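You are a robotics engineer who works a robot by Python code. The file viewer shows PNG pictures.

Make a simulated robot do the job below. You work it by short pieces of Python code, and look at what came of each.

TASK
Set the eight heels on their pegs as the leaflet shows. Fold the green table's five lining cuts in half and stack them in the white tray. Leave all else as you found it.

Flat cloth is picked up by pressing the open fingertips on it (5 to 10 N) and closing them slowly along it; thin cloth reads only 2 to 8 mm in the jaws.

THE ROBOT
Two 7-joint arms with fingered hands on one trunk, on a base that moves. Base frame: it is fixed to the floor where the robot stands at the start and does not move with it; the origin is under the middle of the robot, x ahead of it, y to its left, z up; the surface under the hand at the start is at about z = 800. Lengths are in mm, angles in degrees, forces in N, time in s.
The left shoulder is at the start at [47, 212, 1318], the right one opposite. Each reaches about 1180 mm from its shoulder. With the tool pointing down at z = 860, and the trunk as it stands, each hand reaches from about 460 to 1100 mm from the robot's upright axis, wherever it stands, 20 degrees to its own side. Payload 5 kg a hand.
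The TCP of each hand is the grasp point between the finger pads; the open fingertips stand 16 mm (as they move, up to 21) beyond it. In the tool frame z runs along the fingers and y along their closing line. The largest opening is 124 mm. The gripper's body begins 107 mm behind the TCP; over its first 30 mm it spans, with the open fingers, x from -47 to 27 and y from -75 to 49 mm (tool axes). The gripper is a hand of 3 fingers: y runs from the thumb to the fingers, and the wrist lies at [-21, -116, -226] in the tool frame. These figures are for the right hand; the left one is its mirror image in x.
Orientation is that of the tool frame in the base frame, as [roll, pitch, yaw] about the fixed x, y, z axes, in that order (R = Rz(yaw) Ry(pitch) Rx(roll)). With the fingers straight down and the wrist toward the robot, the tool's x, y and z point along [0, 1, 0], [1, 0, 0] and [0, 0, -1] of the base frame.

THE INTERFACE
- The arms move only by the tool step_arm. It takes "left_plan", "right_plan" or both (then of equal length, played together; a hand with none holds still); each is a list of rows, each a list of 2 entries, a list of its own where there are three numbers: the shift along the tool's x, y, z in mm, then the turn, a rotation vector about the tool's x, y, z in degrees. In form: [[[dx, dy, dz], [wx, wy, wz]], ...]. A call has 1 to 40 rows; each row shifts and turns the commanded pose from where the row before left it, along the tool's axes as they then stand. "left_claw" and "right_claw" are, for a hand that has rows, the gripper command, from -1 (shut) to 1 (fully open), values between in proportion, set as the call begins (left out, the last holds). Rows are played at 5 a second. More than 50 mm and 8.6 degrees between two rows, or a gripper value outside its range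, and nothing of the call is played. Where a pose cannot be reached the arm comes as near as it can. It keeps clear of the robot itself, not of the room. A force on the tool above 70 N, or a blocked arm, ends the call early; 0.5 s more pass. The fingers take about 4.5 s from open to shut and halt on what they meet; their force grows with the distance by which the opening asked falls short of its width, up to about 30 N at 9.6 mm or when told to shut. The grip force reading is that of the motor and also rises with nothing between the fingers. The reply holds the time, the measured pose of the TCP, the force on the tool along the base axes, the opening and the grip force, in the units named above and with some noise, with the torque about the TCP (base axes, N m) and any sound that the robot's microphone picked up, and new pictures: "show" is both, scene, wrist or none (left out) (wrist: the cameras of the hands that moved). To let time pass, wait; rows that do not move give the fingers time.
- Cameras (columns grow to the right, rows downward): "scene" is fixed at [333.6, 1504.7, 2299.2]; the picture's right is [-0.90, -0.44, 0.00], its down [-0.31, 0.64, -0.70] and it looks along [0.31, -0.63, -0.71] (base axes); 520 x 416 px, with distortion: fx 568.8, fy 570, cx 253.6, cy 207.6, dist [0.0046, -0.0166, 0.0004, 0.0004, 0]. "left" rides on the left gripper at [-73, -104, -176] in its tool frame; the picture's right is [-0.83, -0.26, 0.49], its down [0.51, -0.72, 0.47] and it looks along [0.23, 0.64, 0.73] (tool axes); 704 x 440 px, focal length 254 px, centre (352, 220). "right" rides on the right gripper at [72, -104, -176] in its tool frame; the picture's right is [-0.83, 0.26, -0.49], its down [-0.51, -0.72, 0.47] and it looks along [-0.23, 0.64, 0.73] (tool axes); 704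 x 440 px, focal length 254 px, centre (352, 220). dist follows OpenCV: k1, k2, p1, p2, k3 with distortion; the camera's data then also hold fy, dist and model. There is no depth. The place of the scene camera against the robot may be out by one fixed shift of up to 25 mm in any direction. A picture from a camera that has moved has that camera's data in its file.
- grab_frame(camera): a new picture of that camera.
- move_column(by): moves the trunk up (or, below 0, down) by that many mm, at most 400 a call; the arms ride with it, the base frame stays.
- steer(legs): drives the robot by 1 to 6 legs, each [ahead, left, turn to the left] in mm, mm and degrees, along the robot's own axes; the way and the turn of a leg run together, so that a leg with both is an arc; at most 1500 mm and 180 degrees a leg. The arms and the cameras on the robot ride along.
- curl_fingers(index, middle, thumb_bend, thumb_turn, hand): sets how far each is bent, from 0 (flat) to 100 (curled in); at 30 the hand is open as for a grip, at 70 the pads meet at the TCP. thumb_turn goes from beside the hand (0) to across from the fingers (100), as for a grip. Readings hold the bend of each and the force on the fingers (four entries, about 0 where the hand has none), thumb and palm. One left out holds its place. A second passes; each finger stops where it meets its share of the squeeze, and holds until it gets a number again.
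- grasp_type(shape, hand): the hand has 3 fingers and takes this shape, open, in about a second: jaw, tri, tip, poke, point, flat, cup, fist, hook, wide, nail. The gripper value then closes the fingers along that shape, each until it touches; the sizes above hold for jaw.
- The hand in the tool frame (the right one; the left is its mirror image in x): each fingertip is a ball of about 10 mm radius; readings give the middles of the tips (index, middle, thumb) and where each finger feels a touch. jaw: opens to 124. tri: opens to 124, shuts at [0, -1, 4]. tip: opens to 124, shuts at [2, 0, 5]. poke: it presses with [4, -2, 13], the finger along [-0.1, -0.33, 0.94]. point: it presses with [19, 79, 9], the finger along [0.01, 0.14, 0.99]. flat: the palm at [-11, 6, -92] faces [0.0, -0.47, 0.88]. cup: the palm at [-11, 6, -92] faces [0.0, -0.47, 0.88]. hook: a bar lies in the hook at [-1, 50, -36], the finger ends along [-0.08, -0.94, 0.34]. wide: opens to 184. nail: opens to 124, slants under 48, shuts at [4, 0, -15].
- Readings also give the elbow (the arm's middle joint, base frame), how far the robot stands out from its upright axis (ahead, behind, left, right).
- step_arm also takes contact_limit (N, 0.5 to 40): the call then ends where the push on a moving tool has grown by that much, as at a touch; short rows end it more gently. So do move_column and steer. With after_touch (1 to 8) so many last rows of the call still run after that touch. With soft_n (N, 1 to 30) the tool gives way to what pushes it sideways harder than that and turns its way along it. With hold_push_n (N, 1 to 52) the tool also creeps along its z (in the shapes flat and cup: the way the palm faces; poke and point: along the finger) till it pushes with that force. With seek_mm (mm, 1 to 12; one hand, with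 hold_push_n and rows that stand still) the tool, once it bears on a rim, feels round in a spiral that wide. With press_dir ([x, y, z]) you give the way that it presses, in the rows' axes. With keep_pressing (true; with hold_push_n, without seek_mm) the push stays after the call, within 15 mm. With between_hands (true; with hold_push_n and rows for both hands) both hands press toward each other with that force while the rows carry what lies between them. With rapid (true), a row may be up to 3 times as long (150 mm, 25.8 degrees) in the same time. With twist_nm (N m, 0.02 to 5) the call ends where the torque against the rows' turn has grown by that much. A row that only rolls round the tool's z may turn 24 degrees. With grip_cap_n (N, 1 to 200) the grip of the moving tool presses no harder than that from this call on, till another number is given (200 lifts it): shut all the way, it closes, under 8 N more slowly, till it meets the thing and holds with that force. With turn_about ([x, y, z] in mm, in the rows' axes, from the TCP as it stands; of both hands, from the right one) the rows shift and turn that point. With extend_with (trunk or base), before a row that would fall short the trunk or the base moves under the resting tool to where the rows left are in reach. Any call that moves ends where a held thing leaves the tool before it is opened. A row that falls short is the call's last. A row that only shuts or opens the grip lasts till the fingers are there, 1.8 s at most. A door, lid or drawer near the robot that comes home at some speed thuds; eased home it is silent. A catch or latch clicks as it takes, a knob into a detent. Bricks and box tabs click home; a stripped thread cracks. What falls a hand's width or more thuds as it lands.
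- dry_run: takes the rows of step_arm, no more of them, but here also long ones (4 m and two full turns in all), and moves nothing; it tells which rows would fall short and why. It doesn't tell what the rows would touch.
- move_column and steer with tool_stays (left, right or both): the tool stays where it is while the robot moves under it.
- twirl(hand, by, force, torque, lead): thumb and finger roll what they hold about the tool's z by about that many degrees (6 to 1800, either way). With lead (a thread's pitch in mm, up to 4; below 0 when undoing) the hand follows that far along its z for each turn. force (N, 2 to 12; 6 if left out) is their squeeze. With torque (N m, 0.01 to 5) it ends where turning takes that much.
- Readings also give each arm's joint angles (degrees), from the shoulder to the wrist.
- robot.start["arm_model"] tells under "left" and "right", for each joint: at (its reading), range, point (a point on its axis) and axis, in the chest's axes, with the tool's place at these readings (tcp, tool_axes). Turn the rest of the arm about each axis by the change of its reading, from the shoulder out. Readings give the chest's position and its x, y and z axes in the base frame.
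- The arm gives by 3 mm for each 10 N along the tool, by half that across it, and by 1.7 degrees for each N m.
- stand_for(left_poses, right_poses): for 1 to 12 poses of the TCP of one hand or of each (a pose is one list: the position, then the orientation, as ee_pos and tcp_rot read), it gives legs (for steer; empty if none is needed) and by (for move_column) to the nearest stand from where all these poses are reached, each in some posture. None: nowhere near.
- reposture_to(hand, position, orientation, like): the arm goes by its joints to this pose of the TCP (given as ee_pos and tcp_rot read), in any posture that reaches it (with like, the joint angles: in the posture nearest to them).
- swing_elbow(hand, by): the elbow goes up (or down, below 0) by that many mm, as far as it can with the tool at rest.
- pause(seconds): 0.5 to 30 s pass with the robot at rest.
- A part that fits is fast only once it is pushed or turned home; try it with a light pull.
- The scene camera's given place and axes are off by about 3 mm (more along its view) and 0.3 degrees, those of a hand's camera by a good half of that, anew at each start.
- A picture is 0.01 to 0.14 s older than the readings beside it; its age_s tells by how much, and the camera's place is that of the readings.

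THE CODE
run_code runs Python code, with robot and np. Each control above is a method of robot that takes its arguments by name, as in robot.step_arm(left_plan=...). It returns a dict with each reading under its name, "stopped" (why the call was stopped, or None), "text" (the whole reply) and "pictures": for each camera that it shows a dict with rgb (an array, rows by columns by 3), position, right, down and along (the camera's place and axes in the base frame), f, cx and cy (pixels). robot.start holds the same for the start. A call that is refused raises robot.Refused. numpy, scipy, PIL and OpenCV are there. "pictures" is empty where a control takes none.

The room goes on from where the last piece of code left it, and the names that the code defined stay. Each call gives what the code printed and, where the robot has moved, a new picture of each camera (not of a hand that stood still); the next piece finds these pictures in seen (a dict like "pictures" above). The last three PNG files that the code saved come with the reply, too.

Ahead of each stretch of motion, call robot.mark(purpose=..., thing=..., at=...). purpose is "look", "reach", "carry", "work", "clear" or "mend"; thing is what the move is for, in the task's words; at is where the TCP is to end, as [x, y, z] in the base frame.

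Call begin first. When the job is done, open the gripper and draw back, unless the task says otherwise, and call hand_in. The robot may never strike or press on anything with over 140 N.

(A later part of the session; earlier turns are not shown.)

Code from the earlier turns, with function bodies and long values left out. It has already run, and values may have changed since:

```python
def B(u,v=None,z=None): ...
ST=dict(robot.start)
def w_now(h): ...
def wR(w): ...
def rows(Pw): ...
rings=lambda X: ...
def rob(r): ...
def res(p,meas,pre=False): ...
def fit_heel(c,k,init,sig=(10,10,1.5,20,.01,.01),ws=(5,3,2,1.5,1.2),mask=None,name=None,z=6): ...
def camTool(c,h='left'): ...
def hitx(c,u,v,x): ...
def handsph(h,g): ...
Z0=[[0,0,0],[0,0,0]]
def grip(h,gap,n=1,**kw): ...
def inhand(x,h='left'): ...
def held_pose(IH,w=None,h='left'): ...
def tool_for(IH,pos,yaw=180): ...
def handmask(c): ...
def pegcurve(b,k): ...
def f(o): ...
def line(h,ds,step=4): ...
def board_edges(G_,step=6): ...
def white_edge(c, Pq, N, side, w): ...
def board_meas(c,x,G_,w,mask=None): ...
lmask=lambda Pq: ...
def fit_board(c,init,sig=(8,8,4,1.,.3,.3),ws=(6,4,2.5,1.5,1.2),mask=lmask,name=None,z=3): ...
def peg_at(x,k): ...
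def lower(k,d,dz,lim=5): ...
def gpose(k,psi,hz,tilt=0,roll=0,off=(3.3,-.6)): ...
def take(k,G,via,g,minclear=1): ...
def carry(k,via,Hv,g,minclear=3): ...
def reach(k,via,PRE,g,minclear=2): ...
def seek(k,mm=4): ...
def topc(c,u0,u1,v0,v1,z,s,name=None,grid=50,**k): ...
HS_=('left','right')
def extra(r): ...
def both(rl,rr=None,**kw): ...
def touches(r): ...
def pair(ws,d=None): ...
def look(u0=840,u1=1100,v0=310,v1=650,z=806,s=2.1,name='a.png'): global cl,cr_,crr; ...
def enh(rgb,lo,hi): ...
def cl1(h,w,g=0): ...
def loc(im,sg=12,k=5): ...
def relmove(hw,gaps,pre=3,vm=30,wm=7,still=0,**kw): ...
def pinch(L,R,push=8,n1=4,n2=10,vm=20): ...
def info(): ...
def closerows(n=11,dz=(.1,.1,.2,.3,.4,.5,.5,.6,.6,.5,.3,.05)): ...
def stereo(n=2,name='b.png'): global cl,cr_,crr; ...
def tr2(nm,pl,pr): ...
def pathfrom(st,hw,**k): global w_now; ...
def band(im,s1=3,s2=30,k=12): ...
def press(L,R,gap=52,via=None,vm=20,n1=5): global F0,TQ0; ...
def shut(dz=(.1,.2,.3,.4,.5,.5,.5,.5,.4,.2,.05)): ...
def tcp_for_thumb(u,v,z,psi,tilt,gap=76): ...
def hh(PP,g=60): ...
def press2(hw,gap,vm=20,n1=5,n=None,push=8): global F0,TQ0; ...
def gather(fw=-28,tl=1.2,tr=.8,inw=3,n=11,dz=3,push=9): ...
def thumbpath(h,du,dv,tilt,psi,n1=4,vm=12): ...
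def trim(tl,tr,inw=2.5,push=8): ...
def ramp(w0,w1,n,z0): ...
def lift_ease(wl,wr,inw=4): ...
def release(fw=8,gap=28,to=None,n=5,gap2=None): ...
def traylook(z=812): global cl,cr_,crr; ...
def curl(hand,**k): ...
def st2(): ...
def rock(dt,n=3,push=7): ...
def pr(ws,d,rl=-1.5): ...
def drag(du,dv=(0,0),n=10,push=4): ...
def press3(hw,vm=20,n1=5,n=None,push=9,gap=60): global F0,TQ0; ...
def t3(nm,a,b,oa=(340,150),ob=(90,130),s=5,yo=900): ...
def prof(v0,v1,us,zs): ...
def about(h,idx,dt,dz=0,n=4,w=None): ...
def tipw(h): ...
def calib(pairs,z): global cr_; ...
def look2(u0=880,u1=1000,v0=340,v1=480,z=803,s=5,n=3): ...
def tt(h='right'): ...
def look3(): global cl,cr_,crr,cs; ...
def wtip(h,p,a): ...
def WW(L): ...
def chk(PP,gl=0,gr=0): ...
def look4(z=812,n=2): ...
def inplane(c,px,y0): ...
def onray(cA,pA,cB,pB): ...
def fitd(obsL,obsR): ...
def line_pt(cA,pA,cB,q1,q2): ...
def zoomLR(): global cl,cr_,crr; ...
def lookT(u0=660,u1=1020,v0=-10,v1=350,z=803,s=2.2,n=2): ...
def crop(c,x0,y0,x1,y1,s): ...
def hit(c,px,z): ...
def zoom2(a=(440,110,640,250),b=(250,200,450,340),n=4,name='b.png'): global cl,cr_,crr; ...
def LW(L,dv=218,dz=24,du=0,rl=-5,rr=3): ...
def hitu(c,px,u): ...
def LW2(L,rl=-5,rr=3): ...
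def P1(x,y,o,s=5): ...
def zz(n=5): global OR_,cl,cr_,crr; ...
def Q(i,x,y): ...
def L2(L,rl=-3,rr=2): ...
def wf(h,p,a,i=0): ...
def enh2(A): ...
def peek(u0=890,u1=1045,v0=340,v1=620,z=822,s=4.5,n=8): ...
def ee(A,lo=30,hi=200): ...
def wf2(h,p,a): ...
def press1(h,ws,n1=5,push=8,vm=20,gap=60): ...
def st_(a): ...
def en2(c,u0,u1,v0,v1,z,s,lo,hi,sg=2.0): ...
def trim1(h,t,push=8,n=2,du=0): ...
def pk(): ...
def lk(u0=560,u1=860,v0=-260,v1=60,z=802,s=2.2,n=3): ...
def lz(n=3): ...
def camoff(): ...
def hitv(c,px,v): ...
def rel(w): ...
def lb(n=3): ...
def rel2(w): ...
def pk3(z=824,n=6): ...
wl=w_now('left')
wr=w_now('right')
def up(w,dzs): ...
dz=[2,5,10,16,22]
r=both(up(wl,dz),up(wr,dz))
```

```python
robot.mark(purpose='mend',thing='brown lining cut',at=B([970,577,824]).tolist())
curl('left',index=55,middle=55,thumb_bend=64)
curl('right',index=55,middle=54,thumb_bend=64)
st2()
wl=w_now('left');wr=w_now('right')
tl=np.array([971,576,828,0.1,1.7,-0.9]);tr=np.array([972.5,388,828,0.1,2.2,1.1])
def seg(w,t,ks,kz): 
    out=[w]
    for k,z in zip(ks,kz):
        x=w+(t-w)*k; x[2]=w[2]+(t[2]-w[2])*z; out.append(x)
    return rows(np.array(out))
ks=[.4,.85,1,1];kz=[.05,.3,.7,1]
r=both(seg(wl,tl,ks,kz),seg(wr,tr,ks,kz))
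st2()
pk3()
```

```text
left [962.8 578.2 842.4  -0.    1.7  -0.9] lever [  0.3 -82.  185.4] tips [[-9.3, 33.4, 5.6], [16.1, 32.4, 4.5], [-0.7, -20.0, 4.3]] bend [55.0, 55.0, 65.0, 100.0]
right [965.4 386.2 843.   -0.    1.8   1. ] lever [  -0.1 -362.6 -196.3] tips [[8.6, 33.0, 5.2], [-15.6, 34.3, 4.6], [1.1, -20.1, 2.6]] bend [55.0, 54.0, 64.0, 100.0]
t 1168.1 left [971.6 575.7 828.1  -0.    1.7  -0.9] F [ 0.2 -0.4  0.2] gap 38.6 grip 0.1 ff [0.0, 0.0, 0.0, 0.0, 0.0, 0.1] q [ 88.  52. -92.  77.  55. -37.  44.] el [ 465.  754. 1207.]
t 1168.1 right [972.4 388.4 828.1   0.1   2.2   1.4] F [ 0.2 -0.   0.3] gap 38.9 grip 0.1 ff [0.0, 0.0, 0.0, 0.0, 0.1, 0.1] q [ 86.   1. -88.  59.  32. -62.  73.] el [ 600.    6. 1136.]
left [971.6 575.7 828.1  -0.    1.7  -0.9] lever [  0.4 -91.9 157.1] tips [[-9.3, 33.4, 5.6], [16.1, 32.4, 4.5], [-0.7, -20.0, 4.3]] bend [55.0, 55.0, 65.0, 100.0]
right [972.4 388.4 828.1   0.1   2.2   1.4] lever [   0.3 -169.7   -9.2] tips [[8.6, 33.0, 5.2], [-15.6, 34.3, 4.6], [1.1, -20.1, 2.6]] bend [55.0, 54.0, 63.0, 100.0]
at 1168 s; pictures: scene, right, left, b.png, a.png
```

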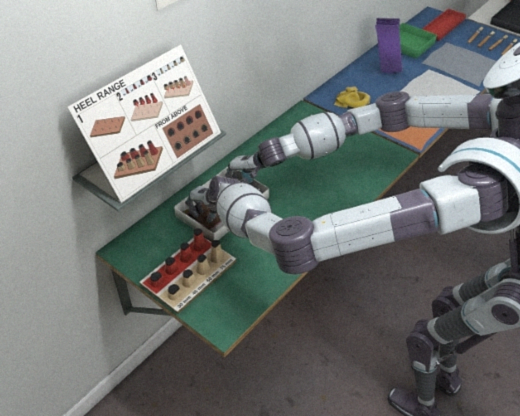

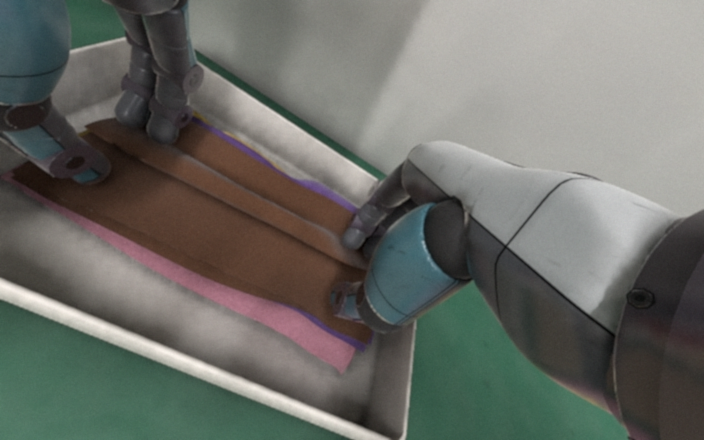

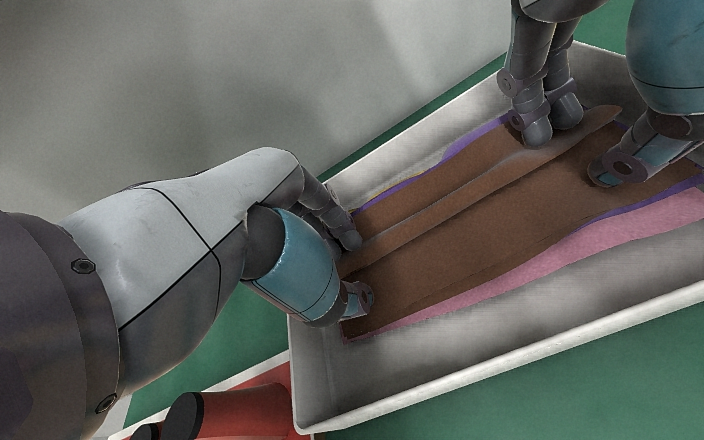

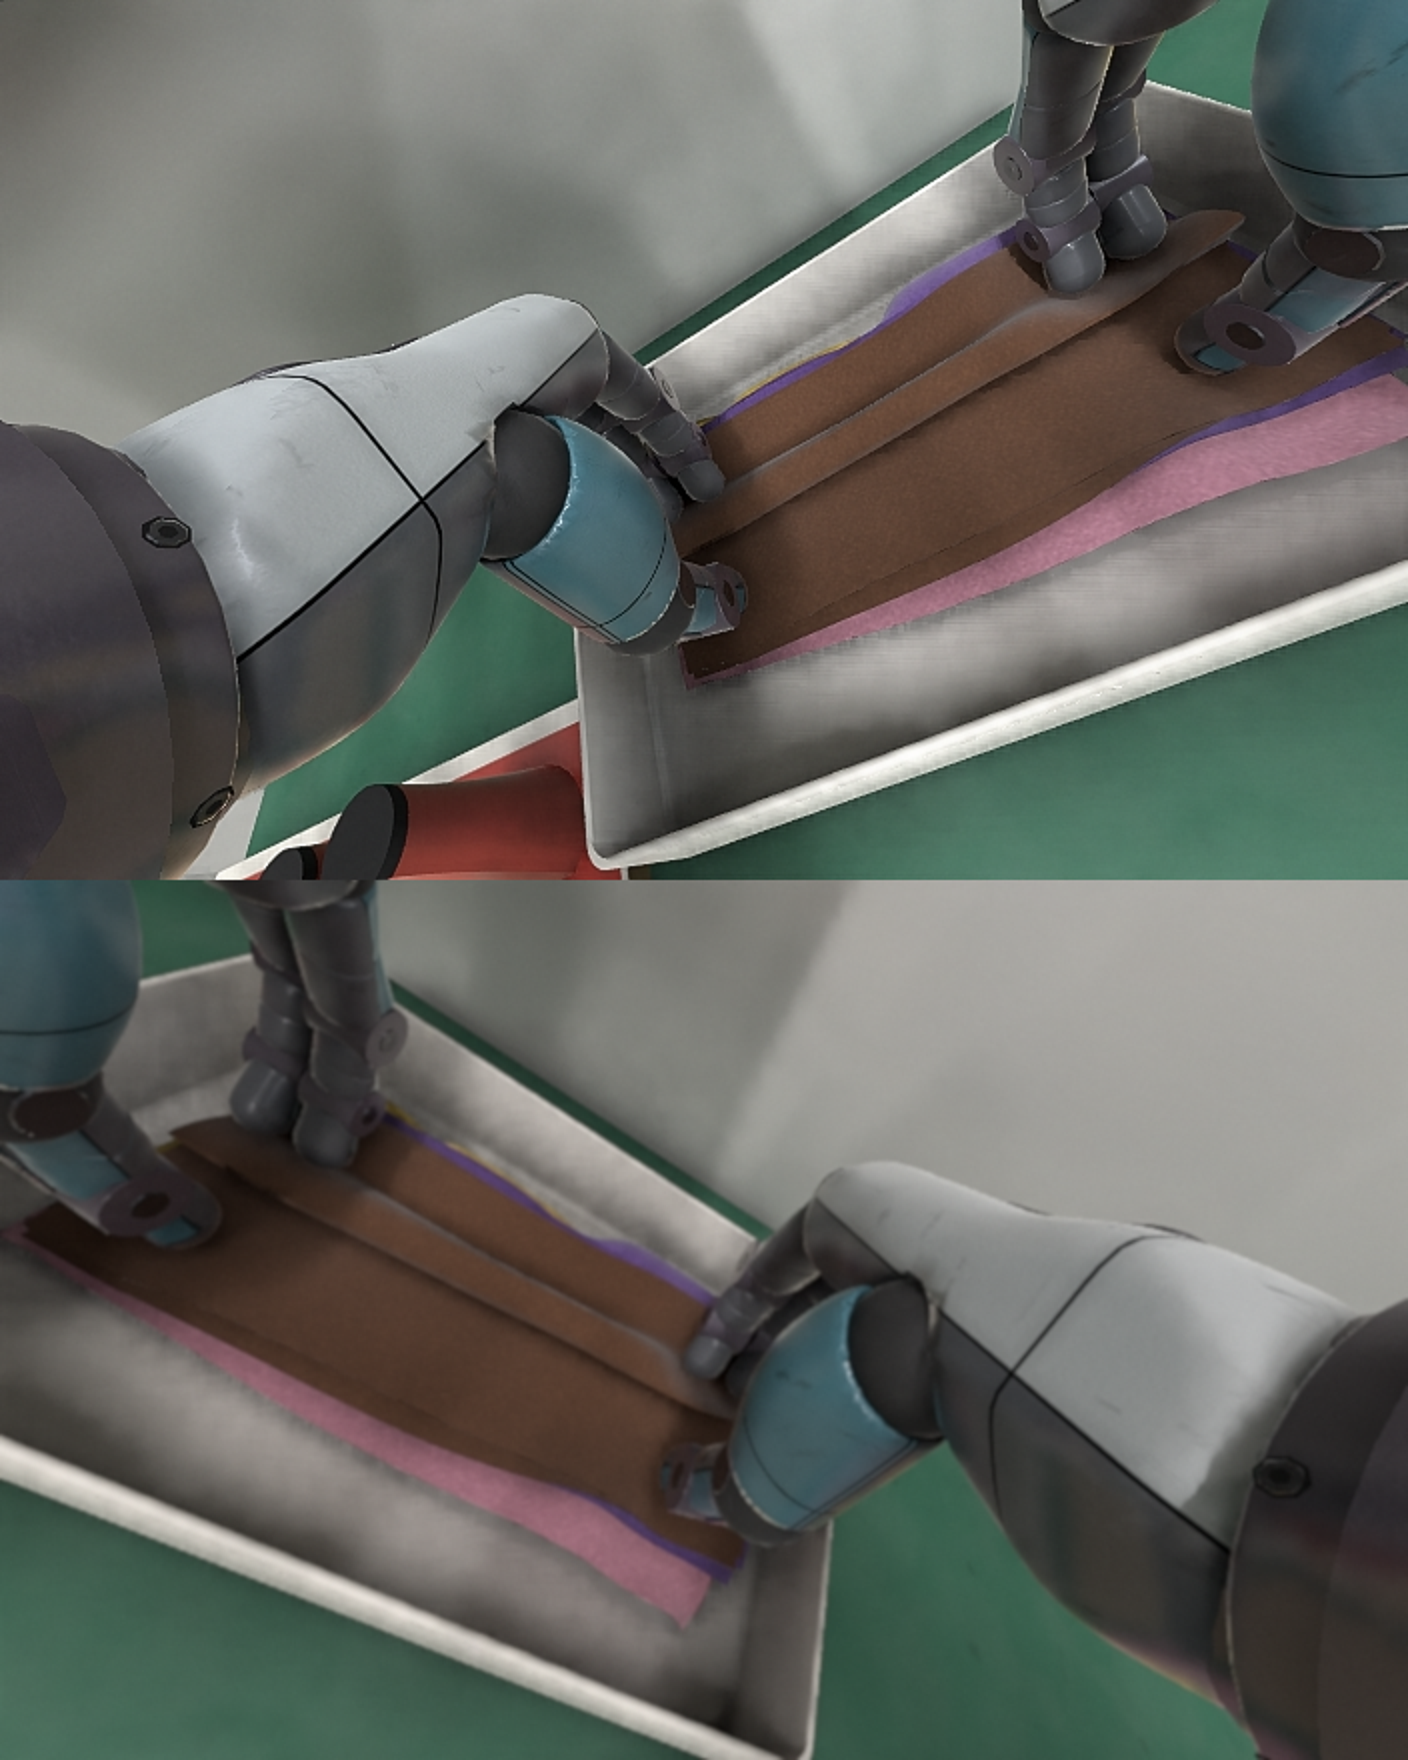

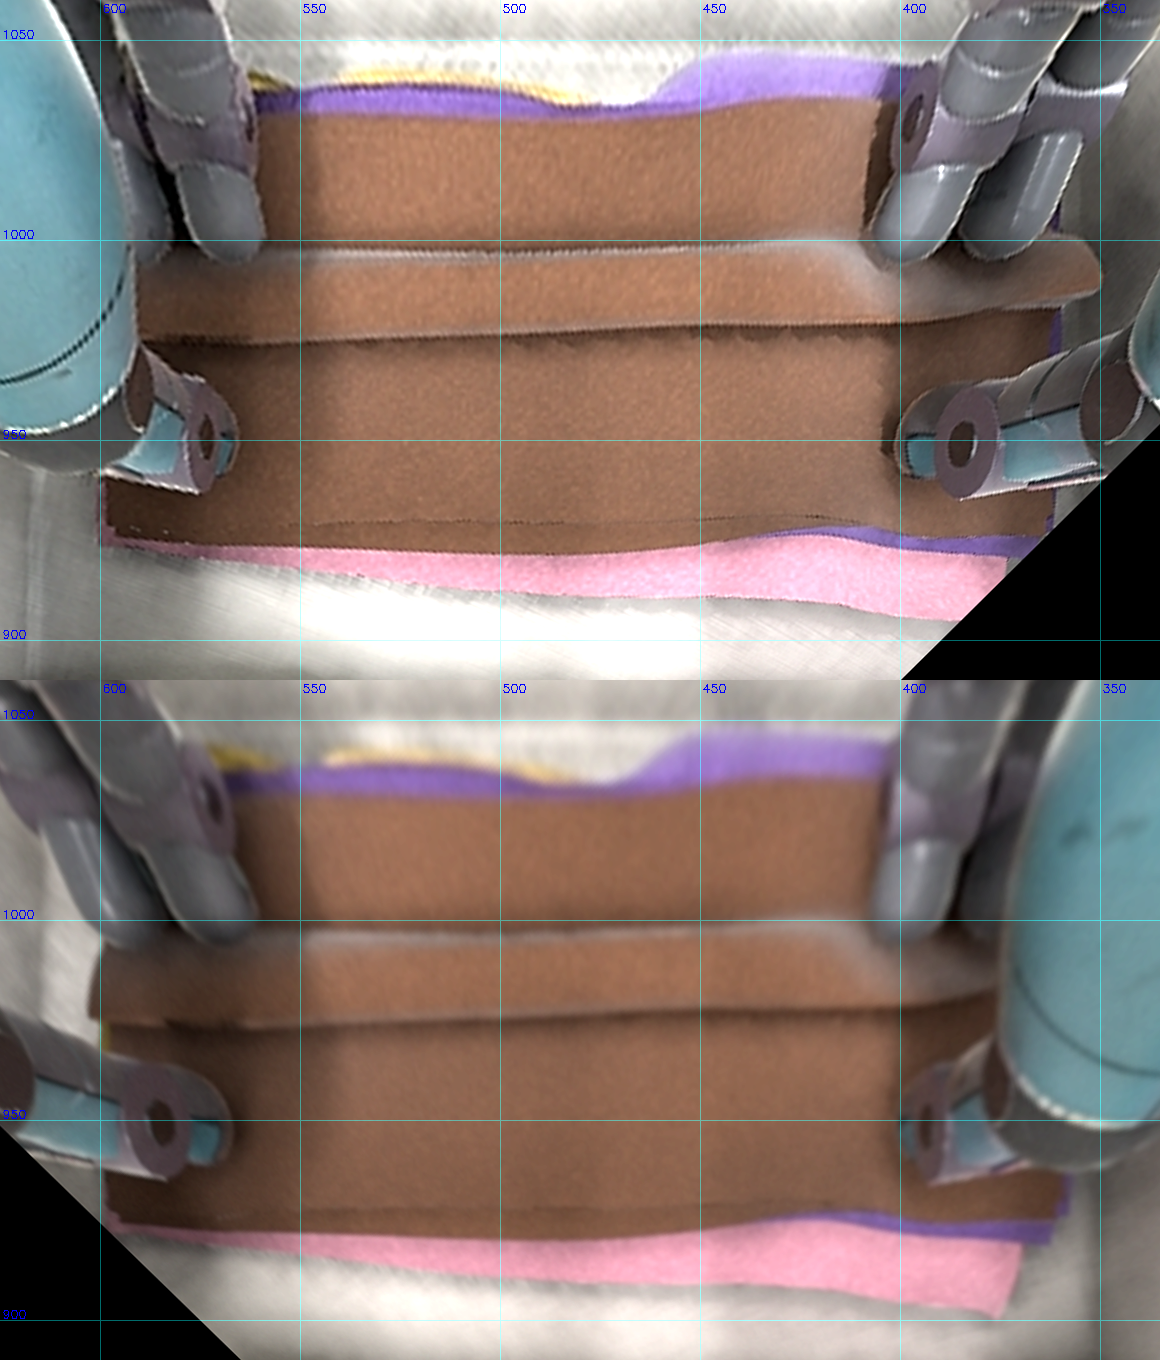

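```python
r=both([Z0]*5,hold_push_n=6)
st2()
for h in HS_: print(tt(h))
pk3()
```

```text
t 1170.1 left [970.8 575.7 823.7   0.1   1.7  -0.9] F [ 0.2 -0.   5.3] gap 38.3 grip 0.0 ff [0.0, 0.0, 0.1, 0.0, 0.0, 0.0] q [ 88.  52. -92.  76.  55. -37.  44.] el [ 466.  752. 1204.]
t 1170.1 right [972.5 388.8 823.2   0.1   2.2   1.4] F [-0.8 -0.1  7.3] gap 38.6 grip 0.0 ff [0.0, 0.0, 0.0, 0.0, 0.1, 0.1] q [ 85.   0. -88.  58.  32. -62.  72.] el [ 599.    8. 1134.]
left [970.8 575.7 823.7   0.1   1.7  -0.9] lever [  5.5 -13.3   7.9] tips [[-9.3, 33.4, 5.6], [16.1, 32.4, 4.5], [-0.7, -20.0, 4.3]] bend [55.0, 55.0, 65.0, 100.0]
right [972.5 388.8 823.2   0.1   2.2   1.4] lever [  7.3 -12.6  -0.4] tips [[8.6, 33.0, 5.2], [-15.6, 34.3, 4.6], [1.1, -20.1, 2.6]] bend [55.0, 54.0, 63.0, 100.0]
[[1004.4, 566.4, 819.2], [1003.3, 591.8, 819.9], [951.0, 574.9, 818.8]]
[[1005.6, 397.5, 819.5], [1007.0, 373.3, 819.5], [952.5, 389.9, 819.9]]
at 1170 s; pictures: scene, right, left, b.png, a.png
```

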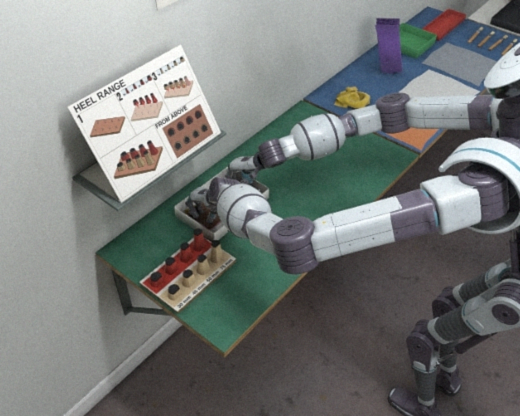

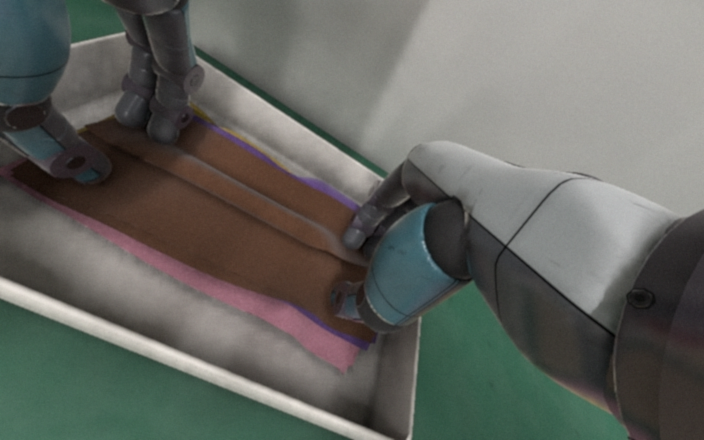

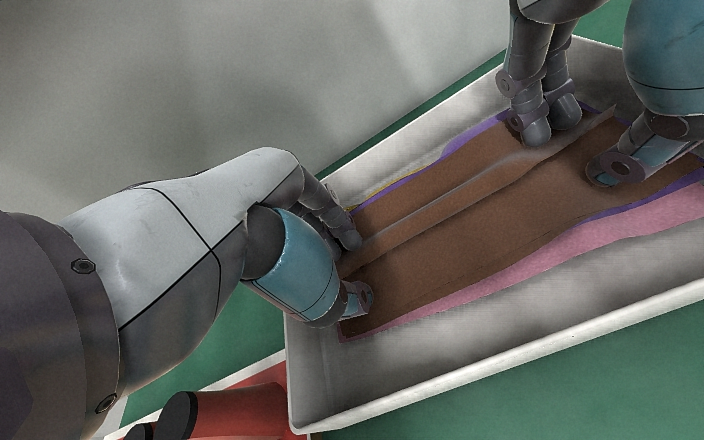

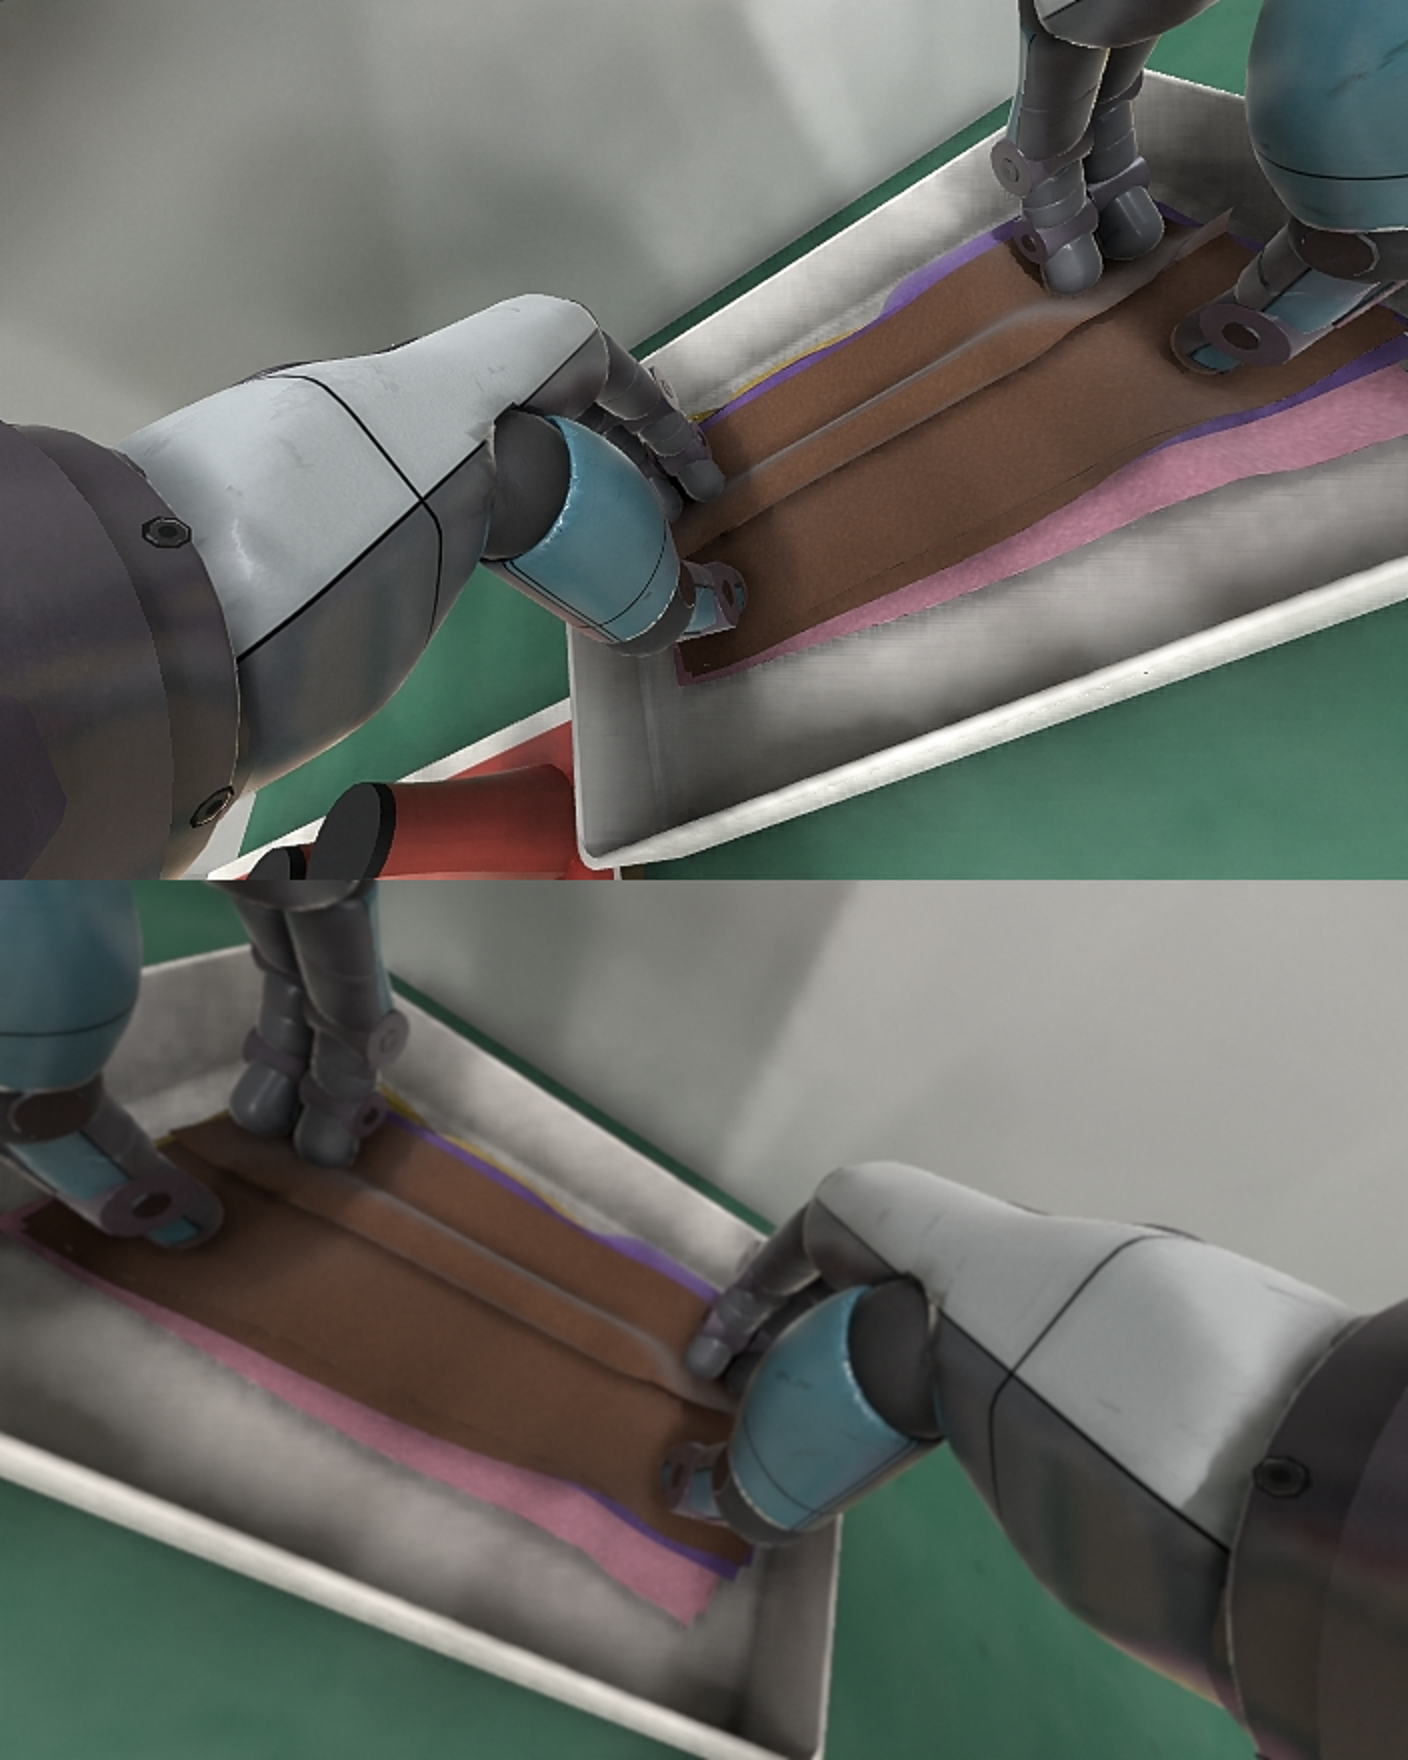

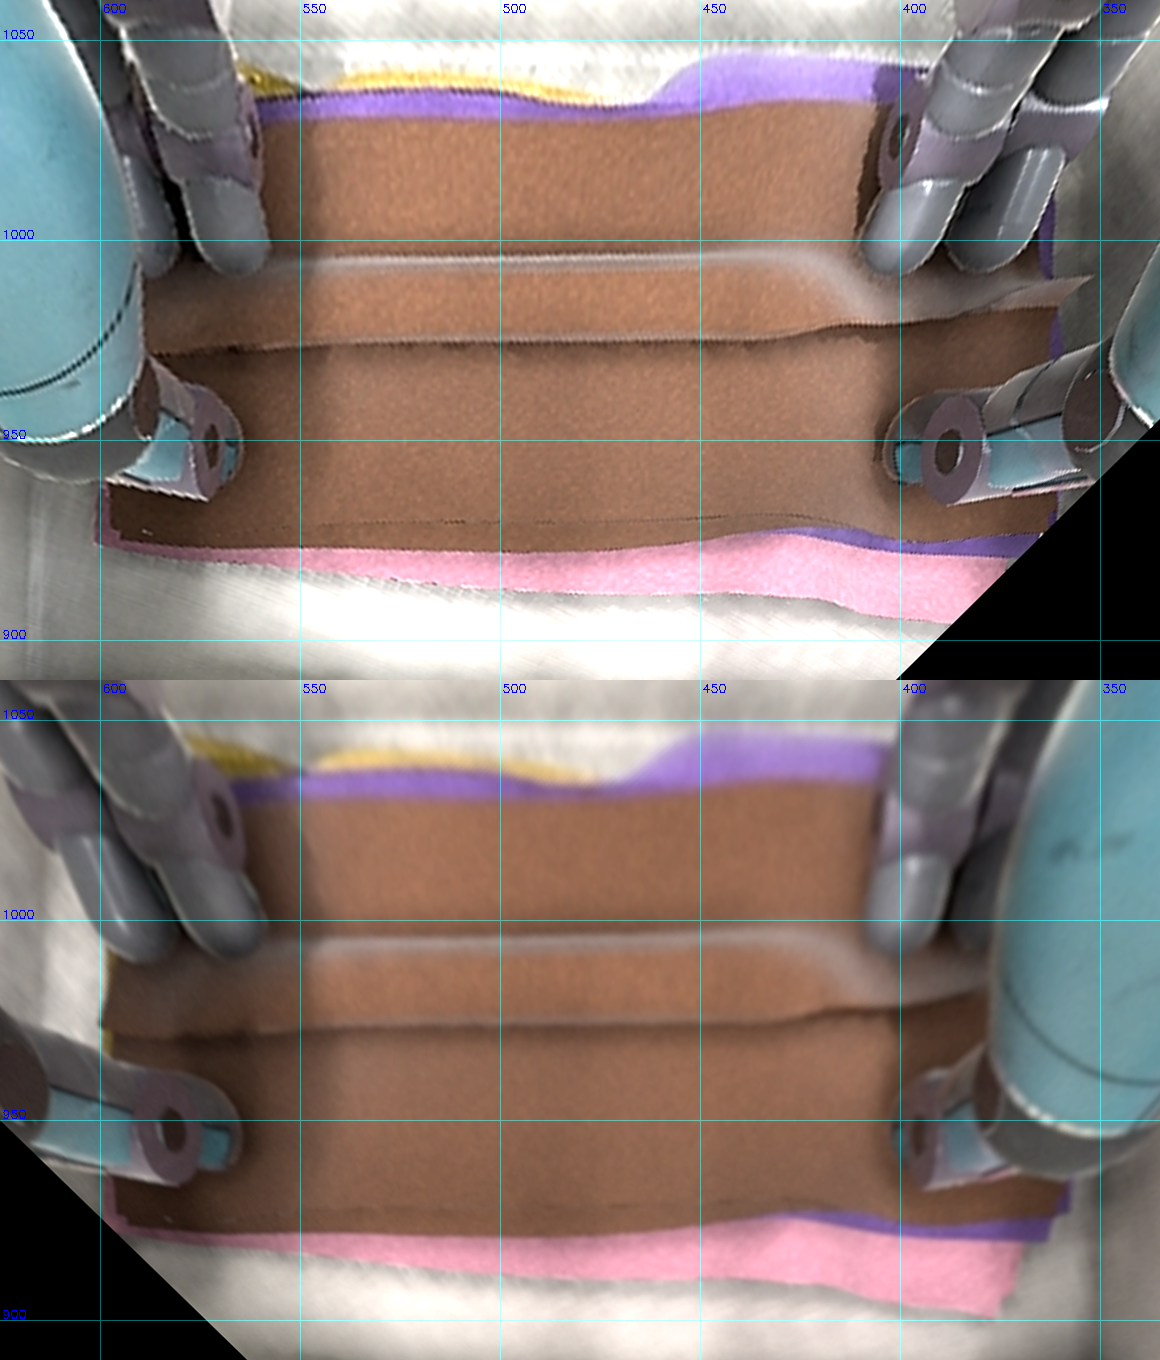

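```python
robot.mark(purpose='work',thing='brown lining cut',at=B([971,576,824]).tolist())
curl('left',index=47,middle=47)
curl('right',index=47,middle=46)
st2()
for h in HS_: print(tt(h),ST[h+'_contact_force'])
pk3()
```

```text
left [970.7 575.7 823.7  -0.    1.7  -0.9] lever [  5.3 -11.5   6.8] tips [[-9.0, 44.0, 5.1], [16.3, 44.3, 4.9], [0.5, -18.7, 4.1]] bend [48.0, 48.0, 65.0, 100.0]
right [972.4 388.8 823.3  -0.    2.1   1.4] lever [  5.4 -18.4   4.8] tips [[9.0, 44.1, 4.9], [-15.0, 46.5, 4.8], [1.1, -20.1, 2.6]] bend [47.0, 46.0, 63.0, 100.0]
[[1014.9, 566.6, 820.0], [1015.2, 591.9, 819.9], [952.2, 576.1, 819.0]] [-1.3, 0.0, 5.1]
[[1016.6, 397.9, 820.2], [1019.0, 373.9, 819.8], [952.4, 390.0, 820.0]] [-0.9, 0.3, 5.4]
at 1172 s; pictures: scene, right, left, b.png, a.png
```

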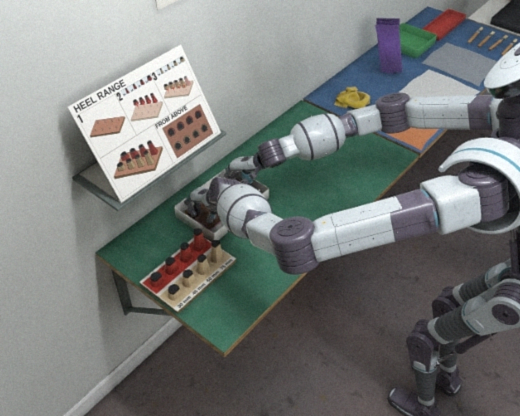

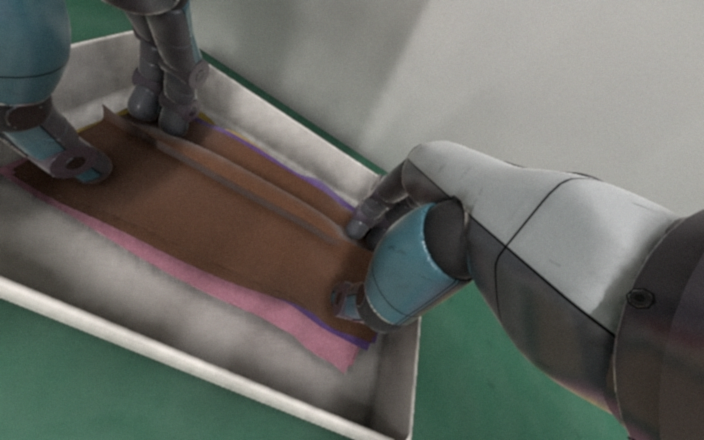

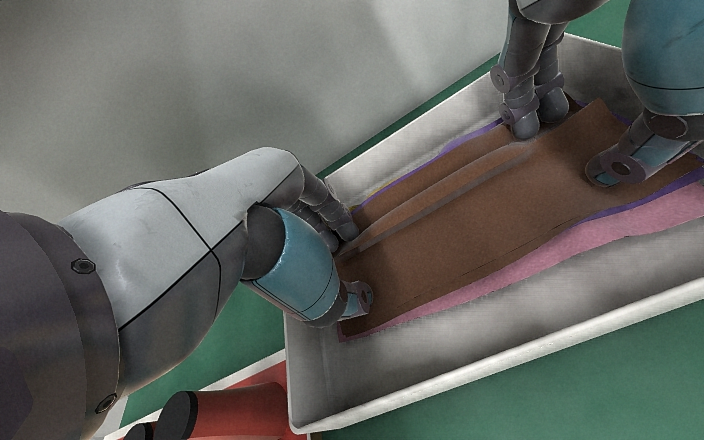

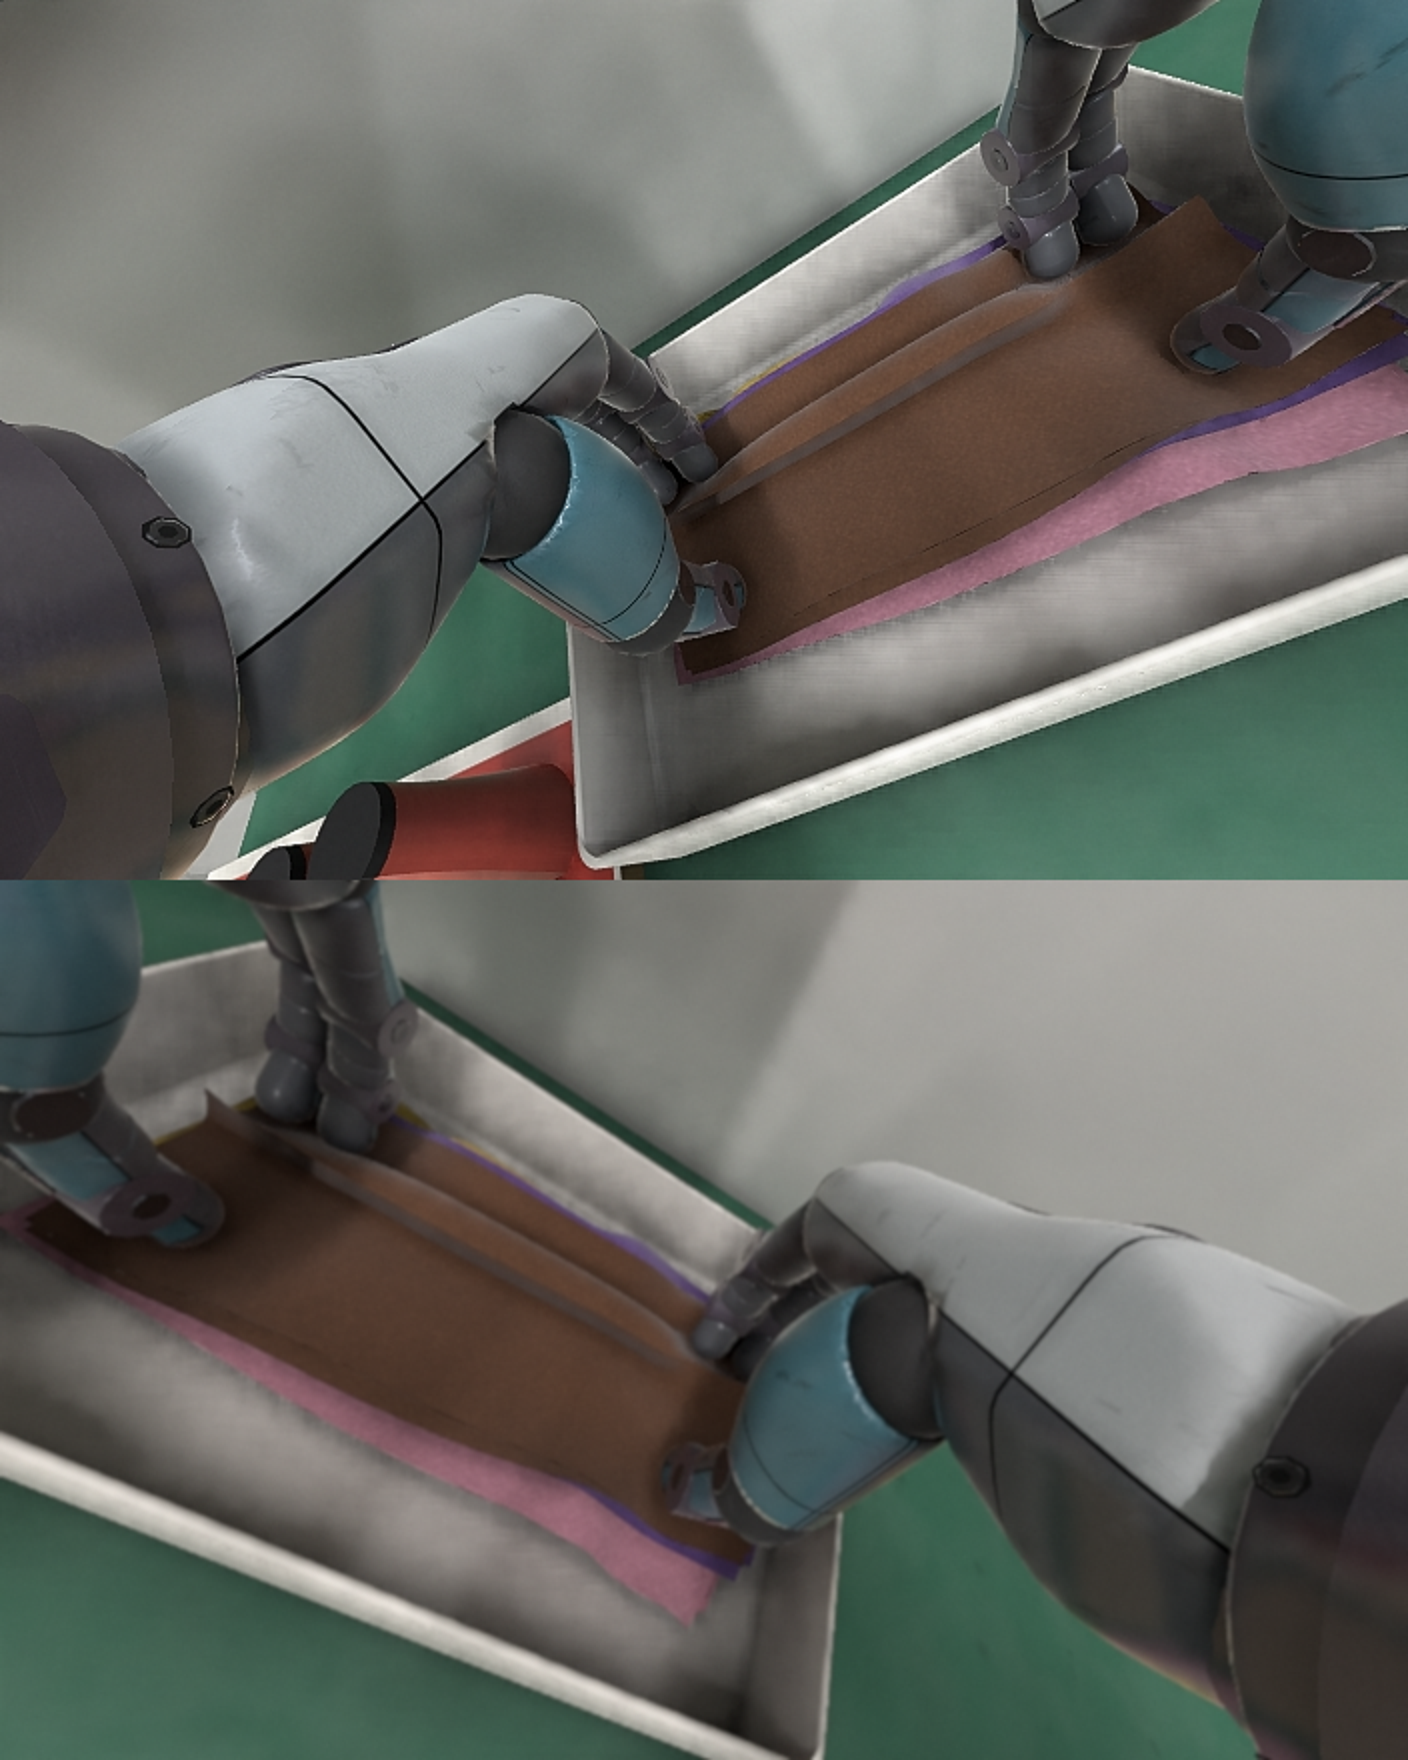

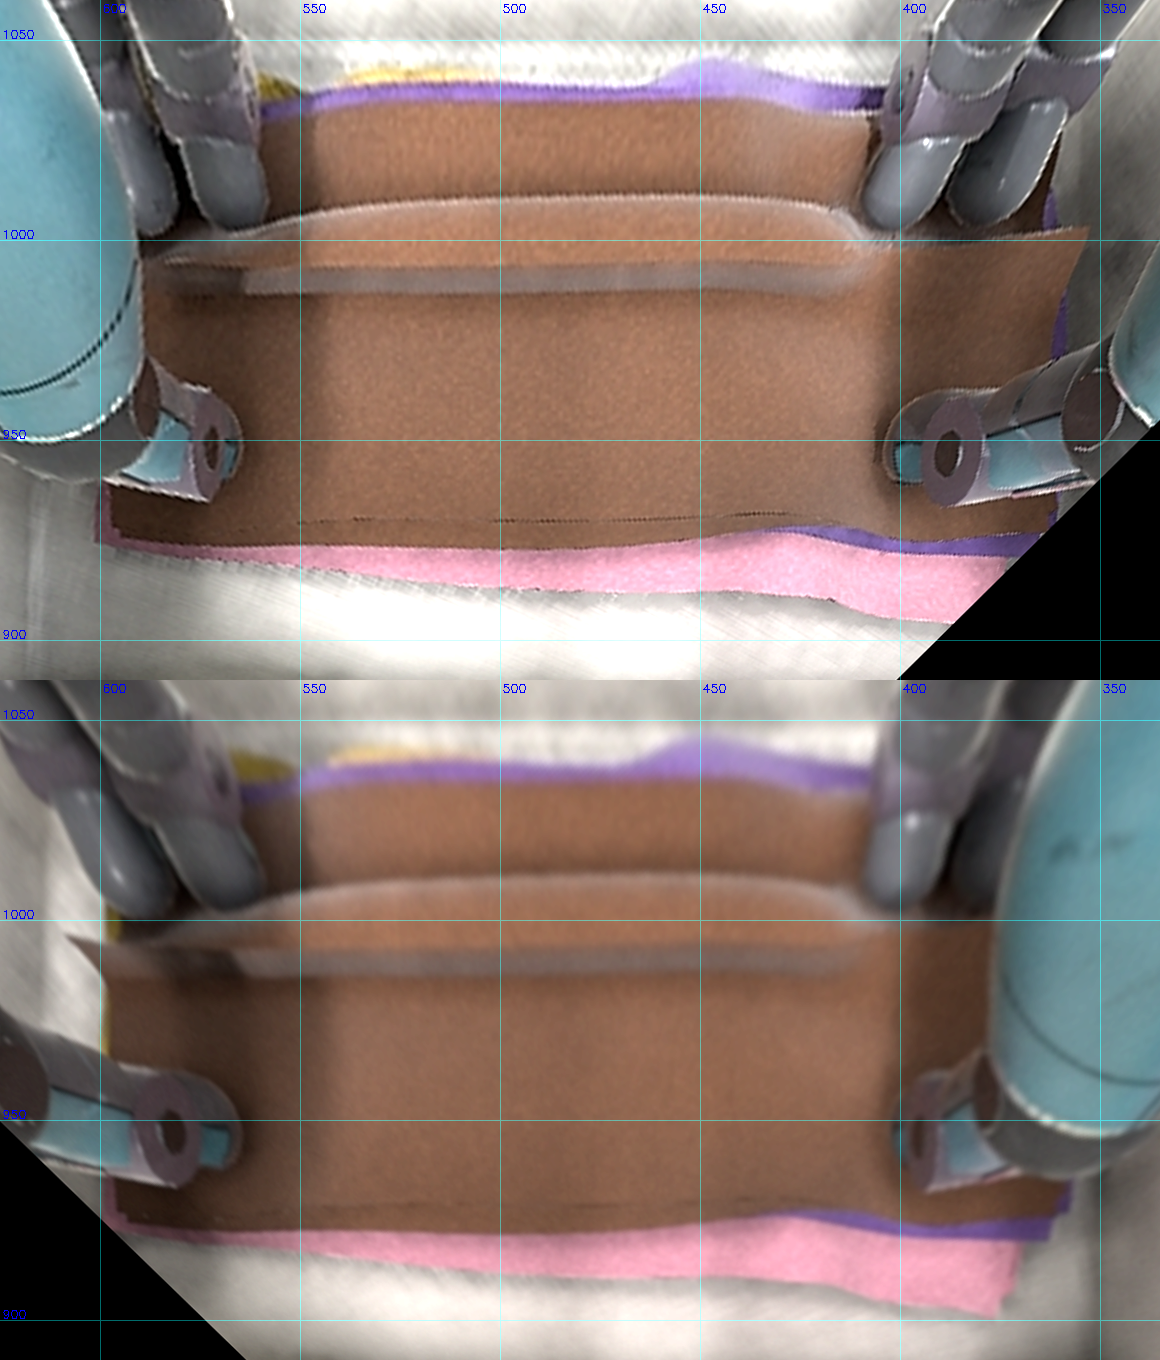

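```python
def rock(h,angs):
    w=w_now(h);tip=np.array(ST[h+'_fingertips'][2]);p=w[:3]+wR(w)@tip;out=[w]
    for a in angs:
        x=w.copy();x[4]+=a;x[:3]=p-wR(x)@tip;out.append(x)
    return np.array(out)
A=[3,6.5,7,4,1,-0.7,-0.7]
pl=rock('left',A);pr_=rock('right',[a-0.2*(i>4) for i,a in enumerate(A)])
print(pl.round(1))
for h,P in(('left',pl),('right',pr_)):
    print([ (w[:3]+wR(w)@np.array(ST[h+'_fingertips'][0])).round(1).tolist() for w in P])
print(robot.dry_run(left_plan=rows(pl),right_plan=rows(pr_))['text'][:600])
```

```text
[[970.7 575.7 823.7  -0.    1.7  -0.9]
 [970.5 575.7 824.7  -0.    4.7  -0.9]
 [970.1 575.7 825.8  -0.    8.2  -0.9]
 [970.  575.7 825.9  -0.    8.7  -0.9]
 [970.4 575.7 825.   -0.    5.7  -0.9]
 [970.6 575.7 824.   -0.    2.7  -0.9]
 [970.8 575.7 823.5  -0.    1.   -0.9]
 [970.8 575.7 823.5  -0.    1.   -0.9]]
[[1014.9, 566.6, 820.0], [1014.7, 566.7, 823.3], [1014.4, 566.7, 827.1], [1014.3, 566.8, 827.7], [1014.6, 566.7, 824.4], [1014.8, 566.7, 821.1], [1014.9, 566.6, 819.3], [1014.9, 566.6, 819.3]]
[[1016.6, 397.9, 820.2], [1016.5, 397.8, 823.6], [1016.2, 397.7, 827.5], [1016.1, 397.7, 828.1], [1016.4, 397.8, 824.7], [1016.6, 397.9, 821.4], [1016.6, 397.9, 819.2], [1016.6, 397.9, 819.2]]
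every row is in reach
left fingertips at the last pose, as now bent (base frame): [[1125.0, 297.0, 816.0], [1131.0, 321.0, 816.0], [1066.0, 321.0, 816.0]]
right fingertips at the last pose, as now bent (base frame): [[1084.0, 132.0, 816.0], [1080.0, 108.0, 816.0], [1020.0, 140.0, 817.0]]
at 1172 s; pictures: scene
```

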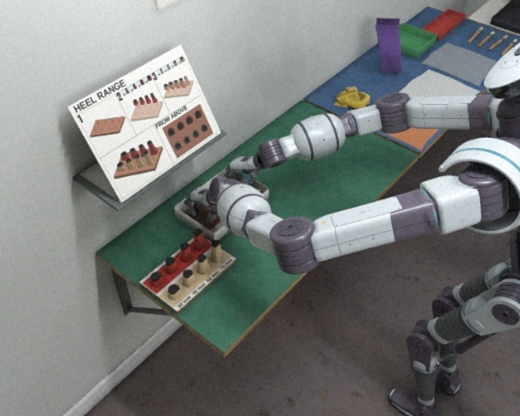

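```python
robot.mark(purpose='work',thing='brown lining cut',at=B([970,576,826]).tolist())
r=both(rows(pl[:4]),rows(pr_[:4]))
st2()
for h in HS_: print(tt(h),ST[h+'_contact_force'])
pk3()
```

```text
t 1172.8 left [969.6 575.8 826.   -0.1   8.4  -0.8] F [-1.  -0.8  3.9] gap 50.2 grip 0.0 ff [0.0, 0.1, 0.0, 0.0, 0.0, 0.0] q [ 84.  54. -89.  80.  41. -33.  54.] el [ 446.  766. 1193.]
t 1172.8 right [971.9 388.6 826.1   0.2   9.    1.3] F [-0.7  0.3  3.7] gap 50.8 grip 0.1 ff [0.0, 0.0, 0.0, 0.0, 0.0, 0.1] q [ 84.   2. -89.  63.  23. -62.  79.] el [ 596.   -6. 1126.]
left [969.6 575.8 826.   -0.1   8.4  -0.8] lever [  4.1 -22.   17. ] tips [[-9.2, 44.7, 5.0], [15.7, 45.2, 5.2], [-0.2, -20.7, 3.9]] bend [47.0, 47.0, 65.0, 100.0]
right [971.9 388.6 826.1   0.2   9.    1.3] lever [  3.7 -26.2  -6.7] tips [[9.1, 44.9, 5.7], [-15.1, 47.1, 4.1], [1.1, -20.1, 2.6]] bend [47.0, 46.0, 63.0, 100.0]
[[1014.5, 566.6, 827.7], [1015.1, 591.4, 827.2], [949.7, 575.5, 819.1]] [-1.2, -0.5, 3.9]
[[1017.1, 397.8, 827.7], [1019.1, 373.6, 829.1], [952.4, 389.8, 820.4]] [-0.6, 0.5, 3.7]
at 1173 s; pictures: scene, right, left, b.png, a.png
```

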